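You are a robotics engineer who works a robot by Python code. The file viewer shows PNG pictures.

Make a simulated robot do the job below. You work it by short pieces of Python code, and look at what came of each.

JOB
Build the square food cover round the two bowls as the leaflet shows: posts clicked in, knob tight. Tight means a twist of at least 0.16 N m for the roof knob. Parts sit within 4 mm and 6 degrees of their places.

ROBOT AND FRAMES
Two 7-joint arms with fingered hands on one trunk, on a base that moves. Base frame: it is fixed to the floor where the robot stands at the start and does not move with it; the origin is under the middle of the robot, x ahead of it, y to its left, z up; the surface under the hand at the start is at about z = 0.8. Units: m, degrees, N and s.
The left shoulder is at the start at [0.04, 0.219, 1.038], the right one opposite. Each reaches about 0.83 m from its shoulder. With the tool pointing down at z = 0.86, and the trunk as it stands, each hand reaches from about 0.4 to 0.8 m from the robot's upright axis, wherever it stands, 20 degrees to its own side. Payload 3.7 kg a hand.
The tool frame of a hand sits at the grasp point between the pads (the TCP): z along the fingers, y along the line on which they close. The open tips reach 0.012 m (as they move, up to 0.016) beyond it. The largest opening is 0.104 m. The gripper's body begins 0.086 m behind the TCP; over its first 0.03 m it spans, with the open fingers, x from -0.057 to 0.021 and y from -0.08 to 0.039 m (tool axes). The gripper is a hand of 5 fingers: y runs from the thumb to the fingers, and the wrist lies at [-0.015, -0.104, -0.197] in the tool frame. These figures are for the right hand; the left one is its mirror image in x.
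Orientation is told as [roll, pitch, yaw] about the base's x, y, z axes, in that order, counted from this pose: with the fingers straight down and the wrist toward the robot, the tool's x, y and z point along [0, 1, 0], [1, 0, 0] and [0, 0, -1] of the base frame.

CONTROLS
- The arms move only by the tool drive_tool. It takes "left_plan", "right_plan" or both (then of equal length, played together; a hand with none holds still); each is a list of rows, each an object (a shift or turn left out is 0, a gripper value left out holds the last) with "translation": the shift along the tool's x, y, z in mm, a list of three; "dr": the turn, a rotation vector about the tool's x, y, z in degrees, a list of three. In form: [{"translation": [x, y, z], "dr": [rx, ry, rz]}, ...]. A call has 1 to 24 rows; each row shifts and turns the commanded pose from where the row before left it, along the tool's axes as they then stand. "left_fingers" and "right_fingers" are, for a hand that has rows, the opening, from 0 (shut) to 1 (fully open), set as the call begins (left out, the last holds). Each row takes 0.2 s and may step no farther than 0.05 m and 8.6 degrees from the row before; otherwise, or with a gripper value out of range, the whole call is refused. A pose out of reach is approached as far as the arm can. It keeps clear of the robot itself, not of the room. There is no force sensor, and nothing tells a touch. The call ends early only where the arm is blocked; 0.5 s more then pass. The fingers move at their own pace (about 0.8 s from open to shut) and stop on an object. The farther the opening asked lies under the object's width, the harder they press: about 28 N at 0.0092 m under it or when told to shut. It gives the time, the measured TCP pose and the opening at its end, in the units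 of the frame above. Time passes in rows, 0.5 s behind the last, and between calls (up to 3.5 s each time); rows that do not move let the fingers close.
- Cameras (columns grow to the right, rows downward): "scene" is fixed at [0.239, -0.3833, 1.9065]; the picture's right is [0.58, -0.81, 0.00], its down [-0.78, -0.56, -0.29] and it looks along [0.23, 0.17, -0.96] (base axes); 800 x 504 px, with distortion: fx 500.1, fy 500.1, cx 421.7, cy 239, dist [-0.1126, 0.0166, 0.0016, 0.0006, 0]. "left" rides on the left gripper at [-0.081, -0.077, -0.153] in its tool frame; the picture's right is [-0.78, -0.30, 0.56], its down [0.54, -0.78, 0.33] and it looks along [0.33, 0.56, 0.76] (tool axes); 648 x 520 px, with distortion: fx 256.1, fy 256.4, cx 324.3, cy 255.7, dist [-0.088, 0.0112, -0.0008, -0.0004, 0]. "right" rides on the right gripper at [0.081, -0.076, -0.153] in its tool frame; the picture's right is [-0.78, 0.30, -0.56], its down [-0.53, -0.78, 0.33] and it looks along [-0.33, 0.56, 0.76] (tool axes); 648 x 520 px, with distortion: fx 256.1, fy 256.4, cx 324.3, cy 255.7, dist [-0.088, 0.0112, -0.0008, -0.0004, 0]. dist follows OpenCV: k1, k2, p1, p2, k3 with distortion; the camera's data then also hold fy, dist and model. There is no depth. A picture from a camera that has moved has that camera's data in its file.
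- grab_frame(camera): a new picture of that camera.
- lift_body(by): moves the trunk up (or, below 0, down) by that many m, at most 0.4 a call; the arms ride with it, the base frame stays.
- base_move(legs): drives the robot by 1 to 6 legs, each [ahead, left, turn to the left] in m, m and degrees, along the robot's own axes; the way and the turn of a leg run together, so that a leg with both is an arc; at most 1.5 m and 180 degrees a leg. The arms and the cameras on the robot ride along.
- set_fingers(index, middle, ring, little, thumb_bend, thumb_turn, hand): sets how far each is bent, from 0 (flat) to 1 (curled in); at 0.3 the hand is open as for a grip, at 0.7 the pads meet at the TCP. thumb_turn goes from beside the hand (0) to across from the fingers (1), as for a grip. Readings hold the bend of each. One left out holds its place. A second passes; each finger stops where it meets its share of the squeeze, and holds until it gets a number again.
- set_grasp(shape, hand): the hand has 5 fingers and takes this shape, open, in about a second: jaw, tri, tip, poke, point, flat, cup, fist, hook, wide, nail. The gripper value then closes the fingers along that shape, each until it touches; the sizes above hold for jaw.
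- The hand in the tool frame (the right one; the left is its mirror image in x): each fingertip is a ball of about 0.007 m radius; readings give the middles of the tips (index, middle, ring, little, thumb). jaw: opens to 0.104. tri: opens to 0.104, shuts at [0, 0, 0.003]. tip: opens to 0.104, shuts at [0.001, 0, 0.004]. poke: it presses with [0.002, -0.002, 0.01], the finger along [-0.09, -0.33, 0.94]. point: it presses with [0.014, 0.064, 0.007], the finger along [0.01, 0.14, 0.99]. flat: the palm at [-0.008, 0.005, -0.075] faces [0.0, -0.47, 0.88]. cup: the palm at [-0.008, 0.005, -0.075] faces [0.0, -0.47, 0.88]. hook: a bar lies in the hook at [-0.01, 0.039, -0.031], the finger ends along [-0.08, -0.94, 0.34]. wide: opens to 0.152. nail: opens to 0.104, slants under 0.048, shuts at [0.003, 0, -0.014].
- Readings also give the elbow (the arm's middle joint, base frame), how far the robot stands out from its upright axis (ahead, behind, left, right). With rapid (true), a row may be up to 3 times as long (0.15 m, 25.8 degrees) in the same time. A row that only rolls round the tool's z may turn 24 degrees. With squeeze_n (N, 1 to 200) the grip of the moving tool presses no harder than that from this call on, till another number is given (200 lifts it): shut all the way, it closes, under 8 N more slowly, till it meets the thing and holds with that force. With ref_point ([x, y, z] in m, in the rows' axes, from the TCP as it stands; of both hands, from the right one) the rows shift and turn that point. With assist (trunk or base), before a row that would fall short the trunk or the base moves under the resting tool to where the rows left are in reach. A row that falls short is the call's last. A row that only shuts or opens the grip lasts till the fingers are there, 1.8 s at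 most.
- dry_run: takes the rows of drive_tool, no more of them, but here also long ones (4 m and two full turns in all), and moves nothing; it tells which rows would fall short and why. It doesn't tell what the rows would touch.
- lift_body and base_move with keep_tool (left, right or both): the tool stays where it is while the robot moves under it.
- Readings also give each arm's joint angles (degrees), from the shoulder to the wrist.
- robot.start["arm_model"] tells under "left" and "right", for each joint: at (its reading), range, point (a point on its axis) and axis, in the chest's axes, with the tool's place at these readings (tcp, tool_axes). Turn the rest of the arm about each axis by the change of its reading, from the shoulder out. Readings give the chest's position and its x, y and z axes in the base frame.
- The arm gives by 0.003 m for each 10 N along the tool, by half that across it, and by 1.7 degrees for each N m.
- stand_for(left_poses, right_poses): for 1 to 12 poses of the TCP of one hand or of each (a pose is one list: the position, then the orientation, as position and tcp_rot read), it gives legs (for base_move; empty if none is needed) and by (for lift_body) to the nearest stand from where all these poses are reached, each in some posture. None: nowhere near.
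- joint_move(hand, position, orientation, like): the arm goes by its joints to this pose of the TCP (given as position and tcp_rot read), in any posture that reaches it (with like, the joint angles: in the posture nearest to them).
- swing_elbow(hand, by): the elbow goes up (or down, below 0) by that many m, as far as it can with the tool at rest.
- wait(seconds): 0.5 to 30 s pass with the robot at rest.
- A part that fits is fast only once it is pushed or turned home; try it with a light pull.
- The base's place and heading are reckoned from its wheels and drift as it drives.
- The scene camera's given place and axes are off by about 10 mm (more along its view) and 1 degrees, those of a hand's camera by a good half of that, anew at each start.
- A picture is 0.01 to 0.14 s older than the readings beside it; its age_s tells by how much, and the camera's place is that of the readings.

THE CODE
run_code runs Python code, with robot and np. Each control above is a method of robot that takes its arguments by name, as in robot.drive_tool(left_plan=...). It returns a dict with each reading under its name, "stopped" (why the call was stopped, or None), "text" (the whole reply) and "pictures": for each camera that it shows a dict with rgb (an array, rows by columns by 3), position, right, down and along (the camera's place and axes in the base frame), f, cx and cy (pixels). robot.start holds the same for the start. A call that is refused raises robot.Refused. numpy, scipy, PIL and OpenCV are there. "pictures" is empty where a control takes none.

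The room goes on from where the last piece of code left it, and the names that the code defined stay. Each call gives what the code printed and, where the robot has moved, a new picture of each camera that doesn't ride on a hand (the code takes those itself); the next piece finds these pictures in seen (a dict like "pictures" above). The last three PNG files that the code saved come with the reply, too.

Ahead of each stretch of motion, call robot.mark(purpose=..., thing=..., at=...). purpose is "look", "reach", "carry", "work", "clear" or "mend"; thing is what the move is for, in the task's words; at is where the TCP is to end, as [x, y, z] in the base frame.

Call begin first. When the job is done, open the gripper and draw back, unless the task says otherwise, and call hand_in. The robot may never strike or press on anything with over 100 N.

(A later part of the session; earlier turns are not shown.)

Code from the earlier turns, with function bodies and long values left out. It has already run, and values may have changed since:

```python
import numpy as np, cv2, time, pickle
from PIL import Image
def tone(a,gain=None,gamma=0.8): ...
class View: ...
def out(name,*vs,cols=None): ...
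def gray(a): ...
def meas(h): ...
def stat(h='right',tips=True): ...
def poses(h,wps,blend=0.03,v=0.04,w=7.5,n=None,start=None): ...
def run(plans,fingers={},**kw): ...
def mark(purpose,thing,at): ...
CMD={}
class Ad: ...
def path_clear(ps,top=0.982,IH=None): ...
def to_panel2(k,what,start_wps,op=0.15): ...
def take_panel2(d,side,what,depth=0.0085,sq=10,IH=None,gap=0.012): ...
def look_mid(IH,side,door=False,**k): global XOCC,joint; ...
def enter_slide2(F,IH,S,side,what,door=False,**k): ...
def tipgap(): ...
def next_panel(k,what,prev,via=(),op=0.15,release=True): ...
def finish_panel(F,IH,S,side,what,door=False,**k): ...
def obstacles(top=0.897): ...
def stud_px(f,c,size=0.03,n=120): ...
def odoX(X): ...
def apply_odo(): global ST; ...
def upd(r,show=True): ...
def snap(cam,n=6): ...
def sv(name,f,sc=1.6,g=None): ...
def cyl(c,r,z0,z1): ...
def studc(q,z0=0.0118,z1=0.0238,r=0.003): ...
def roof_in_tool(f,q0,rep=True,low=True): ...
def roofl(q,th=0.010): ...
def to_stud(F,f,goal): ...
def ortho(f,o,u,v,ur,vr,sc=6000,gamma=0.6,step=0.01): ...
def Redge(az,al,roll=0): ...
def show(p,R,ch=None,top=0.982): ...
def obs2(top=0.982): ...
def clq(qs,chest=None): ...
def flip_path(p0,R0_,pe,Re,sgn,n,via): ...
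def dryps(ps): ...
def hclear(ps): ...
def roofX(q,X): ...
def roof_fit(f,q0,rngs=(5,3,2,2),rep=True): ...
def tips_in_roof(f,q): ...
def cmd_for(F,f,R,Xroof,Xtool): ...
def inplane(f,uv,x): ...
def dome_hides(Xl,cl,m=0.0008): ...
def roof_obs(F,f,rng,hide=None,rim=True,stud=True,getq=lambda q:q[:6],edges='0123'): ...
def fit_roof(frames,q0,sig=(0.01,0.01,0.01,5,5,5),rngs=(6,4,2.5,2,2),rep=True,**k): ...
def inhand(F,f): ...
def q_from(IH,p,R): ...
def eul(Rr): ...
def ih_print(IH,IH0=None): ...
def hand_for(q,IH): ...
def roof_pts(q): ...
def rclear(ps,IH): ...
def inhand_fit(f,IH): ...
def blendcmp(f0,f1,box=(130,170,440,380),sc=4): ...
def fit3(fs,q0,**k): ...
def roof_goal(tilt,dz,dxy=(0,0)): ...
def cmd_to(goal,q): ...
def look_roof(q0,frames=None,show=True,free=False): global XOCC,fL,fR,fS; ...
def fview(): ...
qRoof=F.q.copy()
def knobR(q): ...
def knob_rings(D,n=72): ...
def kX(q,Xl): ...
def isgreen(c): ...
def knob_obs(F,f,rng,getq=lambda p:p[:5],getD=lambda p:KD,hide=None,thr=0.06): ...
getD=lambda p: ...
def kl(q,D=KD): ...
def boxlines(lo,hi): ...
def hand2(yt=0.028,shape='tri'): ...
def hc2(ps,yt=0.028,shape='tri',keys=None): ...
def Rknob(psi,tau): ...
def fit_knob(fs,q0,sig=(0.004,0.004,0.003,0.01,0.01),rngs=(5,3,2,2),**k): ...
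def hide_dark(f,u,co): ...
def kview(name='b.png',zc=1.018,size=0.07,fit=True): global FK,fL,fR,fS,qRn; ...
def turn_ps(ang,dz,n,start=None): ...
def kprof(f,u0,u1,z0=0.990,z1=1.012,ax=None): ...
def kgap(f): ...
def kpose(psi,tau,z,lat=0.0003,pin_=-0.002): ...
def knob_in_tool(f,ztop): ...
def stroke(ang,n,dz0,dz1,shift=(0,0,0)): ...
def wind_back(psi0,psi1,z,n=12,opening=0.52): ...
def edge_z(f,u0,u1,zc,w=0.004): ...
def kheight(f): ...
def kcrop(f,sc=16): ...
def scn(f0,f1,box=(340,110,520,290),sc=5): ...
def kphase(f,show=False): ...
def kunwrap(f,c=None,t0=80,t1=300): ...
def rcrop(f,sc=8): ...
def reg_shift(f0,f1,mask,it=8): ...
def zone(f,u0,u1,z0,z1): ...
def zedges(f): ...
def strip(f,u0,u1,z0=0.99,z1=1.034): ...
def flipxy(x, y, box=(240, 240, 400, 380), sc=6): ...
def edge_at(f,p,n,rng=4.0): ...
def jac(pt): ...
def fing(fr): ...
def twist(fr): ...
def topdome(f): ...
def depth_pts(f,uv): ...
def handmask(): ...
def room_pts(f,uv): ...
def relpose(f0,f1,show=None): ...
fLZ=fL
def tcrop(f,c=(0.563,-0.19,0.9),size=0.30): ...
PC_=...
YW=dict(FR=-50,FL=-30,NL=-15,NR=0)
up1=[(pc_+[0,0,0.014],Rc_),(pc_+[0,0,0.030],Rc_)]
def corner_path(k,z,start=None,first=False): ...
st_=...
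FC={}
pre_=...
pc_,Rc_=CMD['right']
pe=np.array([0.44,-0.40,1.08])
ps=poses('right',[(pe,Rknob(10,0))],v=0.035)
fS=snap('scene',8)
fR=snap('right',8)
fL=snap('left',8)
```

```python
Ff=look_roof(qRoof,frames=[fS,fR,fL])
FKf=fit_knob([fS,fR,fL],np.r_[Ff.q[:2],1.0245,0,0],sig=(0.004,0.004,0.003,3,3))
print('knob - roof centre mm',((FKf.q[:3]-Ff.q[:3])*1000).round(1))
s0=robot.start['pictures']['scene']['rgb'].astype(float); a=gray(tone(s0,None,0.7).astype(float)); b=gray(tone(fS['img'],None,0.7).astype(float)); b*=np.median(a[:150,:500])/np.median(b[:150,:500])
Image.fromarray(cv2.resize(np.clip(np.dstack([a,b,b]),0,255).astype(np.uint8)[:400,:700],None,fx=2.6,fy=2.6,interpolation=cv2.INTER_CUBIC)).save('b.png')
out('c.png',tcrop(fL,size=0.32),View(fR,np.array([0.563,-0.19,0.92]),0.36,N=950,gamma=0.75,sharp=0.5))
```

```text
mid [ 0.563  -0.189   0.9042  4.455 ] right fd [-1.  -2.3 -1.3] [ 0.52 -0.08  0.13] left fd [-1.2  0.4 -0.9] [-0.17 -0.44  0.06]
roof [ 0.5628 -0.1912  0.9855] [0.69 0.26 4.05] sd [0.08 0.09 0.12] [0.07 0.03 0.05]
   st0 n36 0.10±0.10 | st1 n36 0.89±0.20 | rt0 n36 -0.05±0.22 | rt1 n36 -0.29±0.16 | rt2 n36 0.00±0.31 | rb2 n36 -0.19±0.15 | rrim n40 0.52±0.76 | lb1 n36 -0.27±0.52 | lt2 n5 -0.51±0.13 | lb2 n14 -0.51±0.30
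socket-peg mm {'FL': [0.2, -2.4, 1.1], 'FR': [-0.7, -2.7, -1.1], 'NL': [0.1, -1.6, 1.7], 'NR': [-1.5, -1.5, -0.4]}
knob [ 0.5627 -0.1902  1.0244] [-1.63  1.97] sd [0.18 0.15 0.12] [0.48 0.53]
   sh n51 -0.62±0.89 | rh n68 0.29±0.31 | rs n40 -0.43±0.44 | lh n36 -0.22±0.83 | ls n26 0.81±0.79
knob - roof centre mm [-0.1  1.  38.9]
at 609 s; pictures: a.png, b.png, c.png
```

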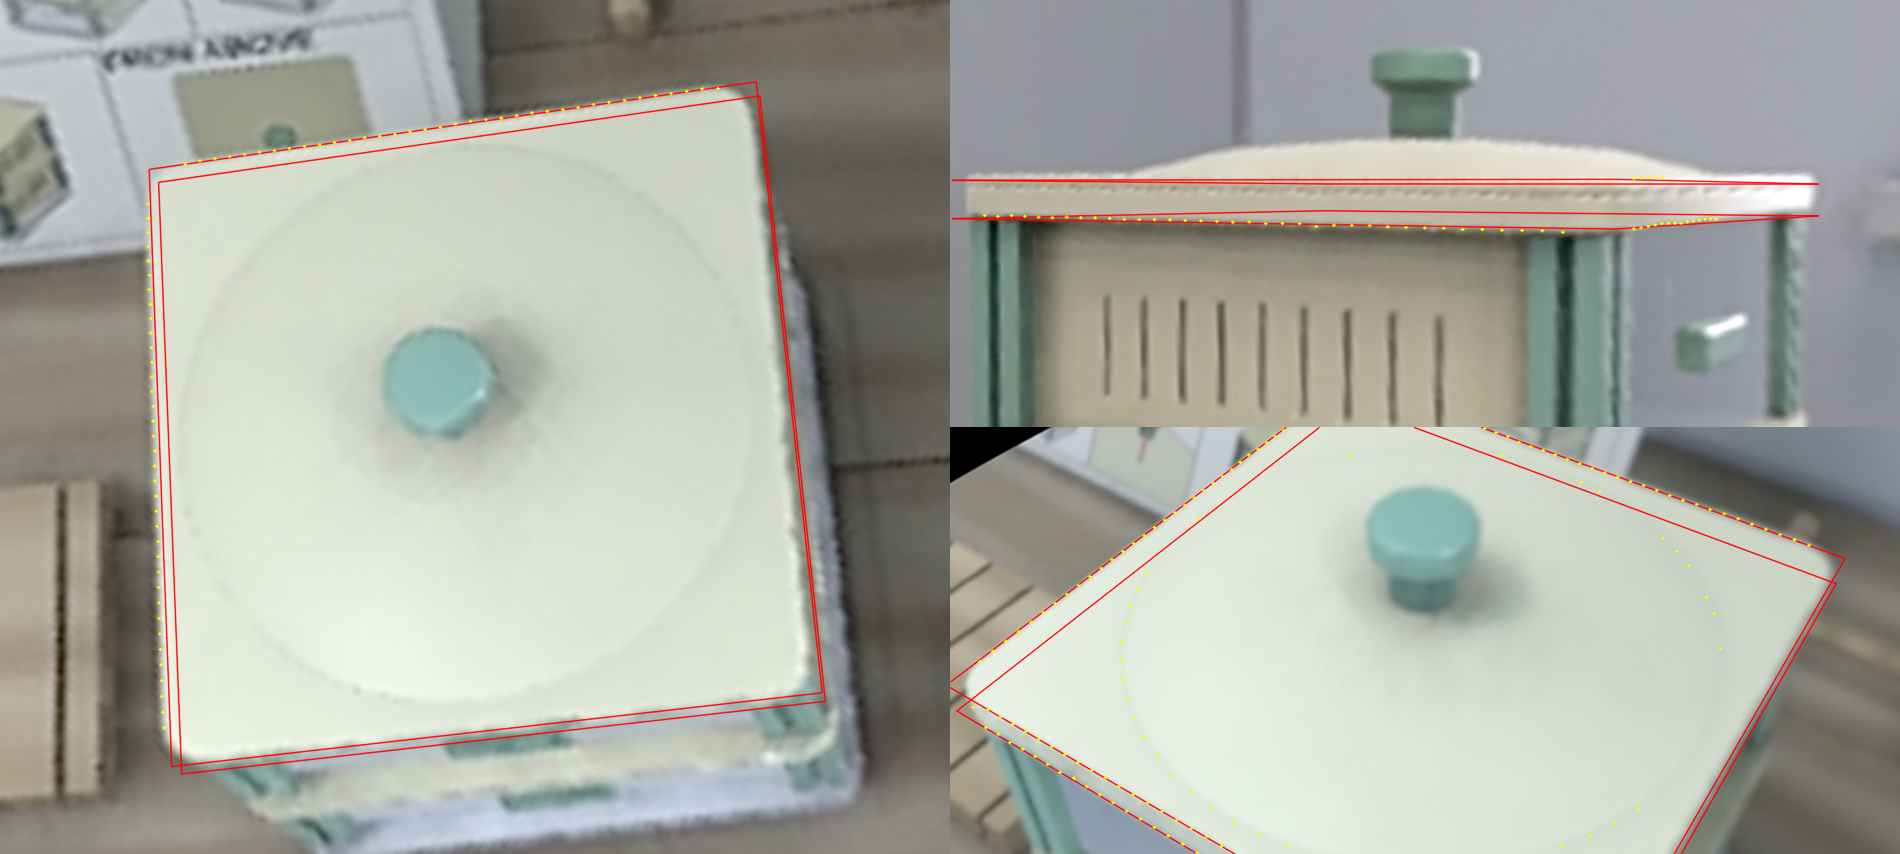

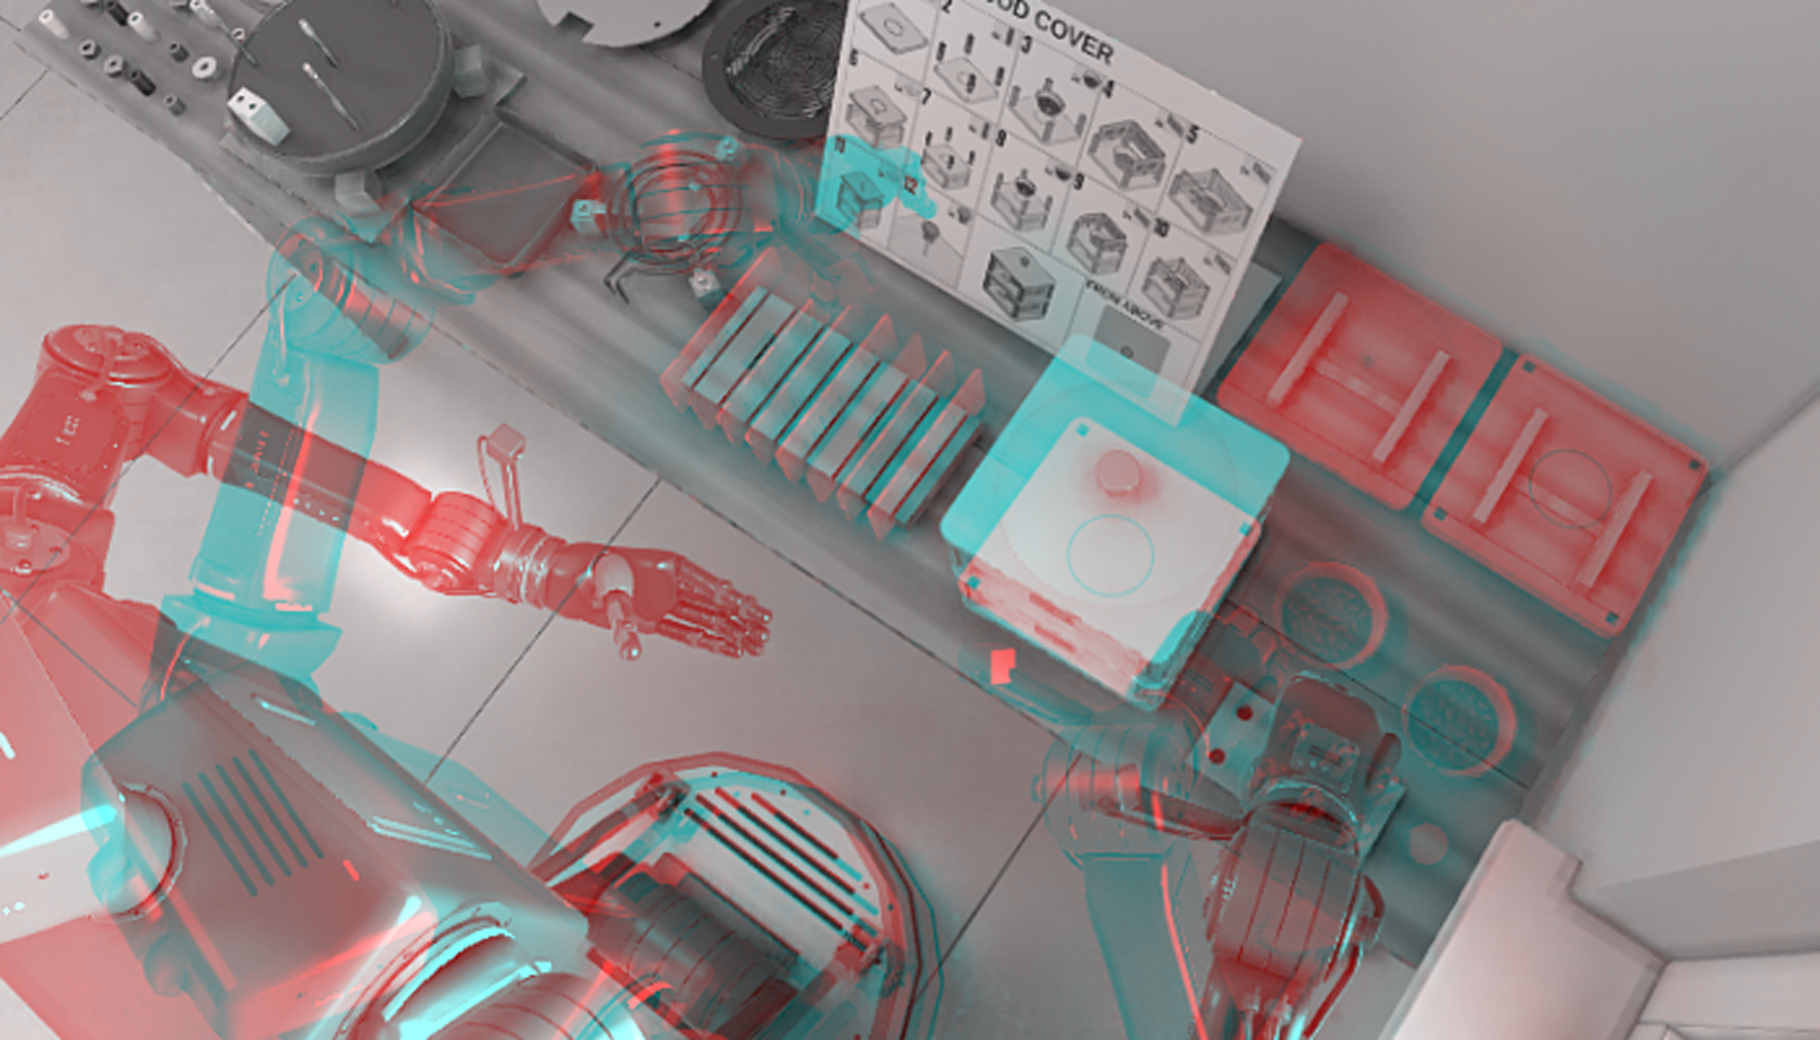

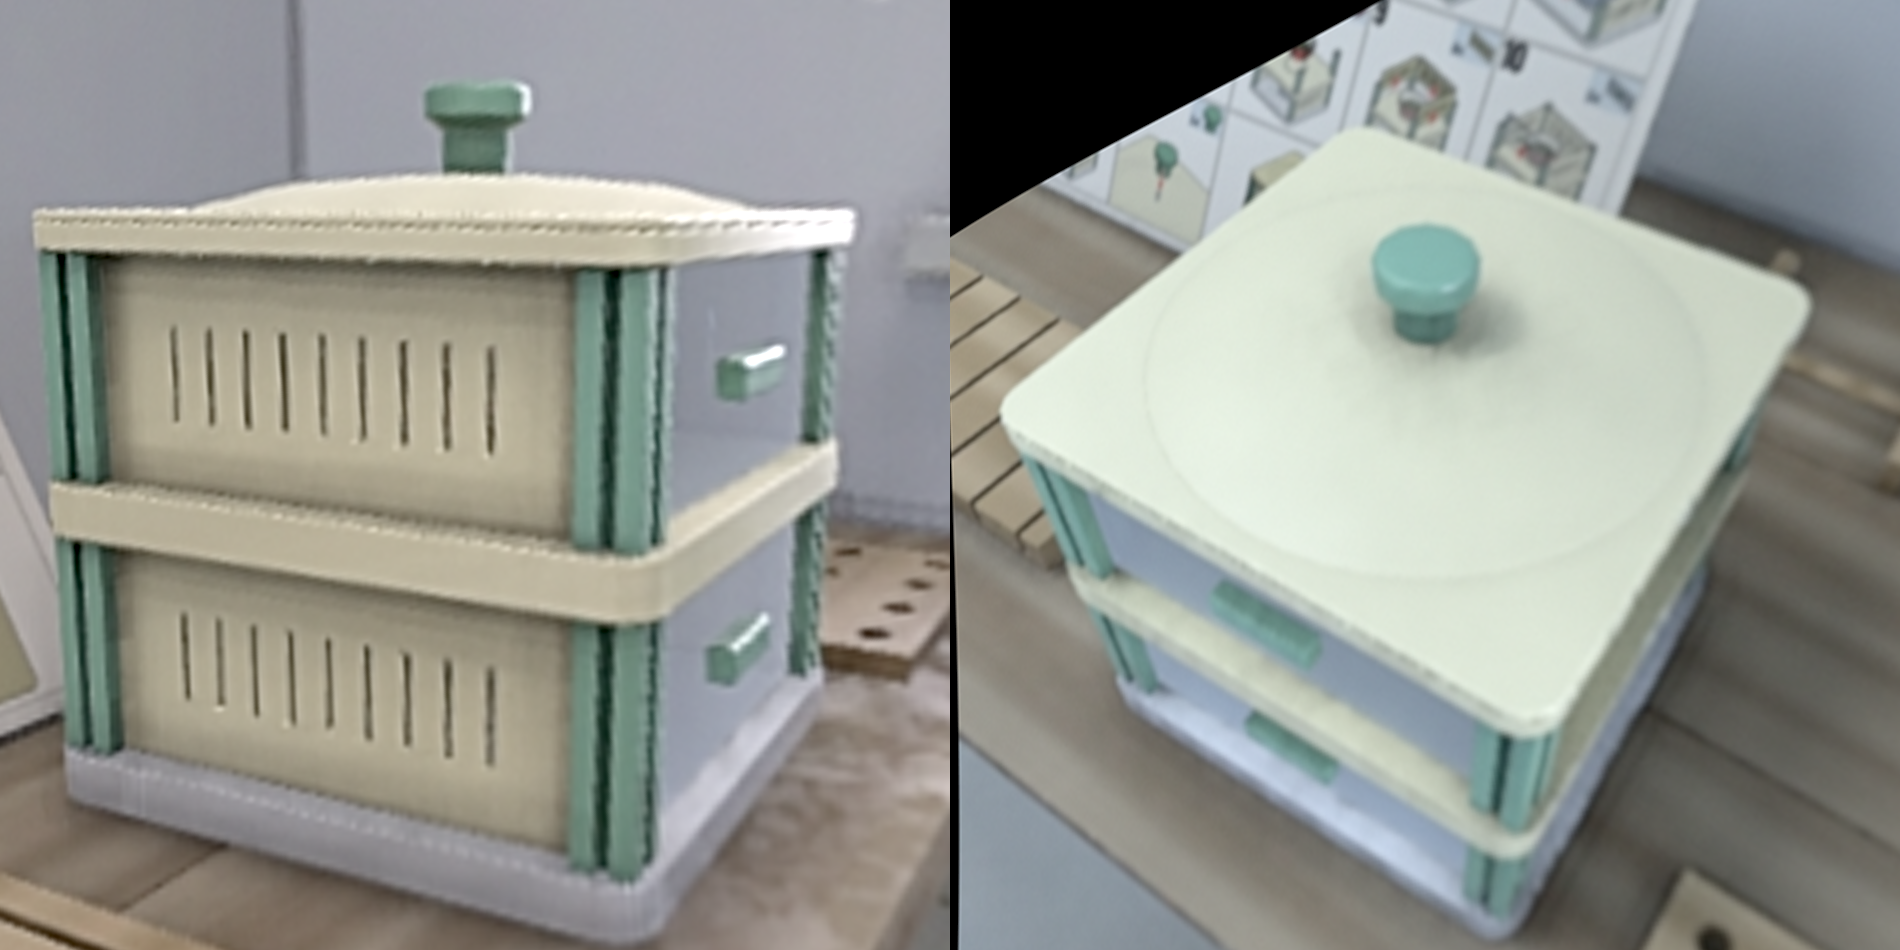

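Request:
hand_in()

```text
Handed in.
```

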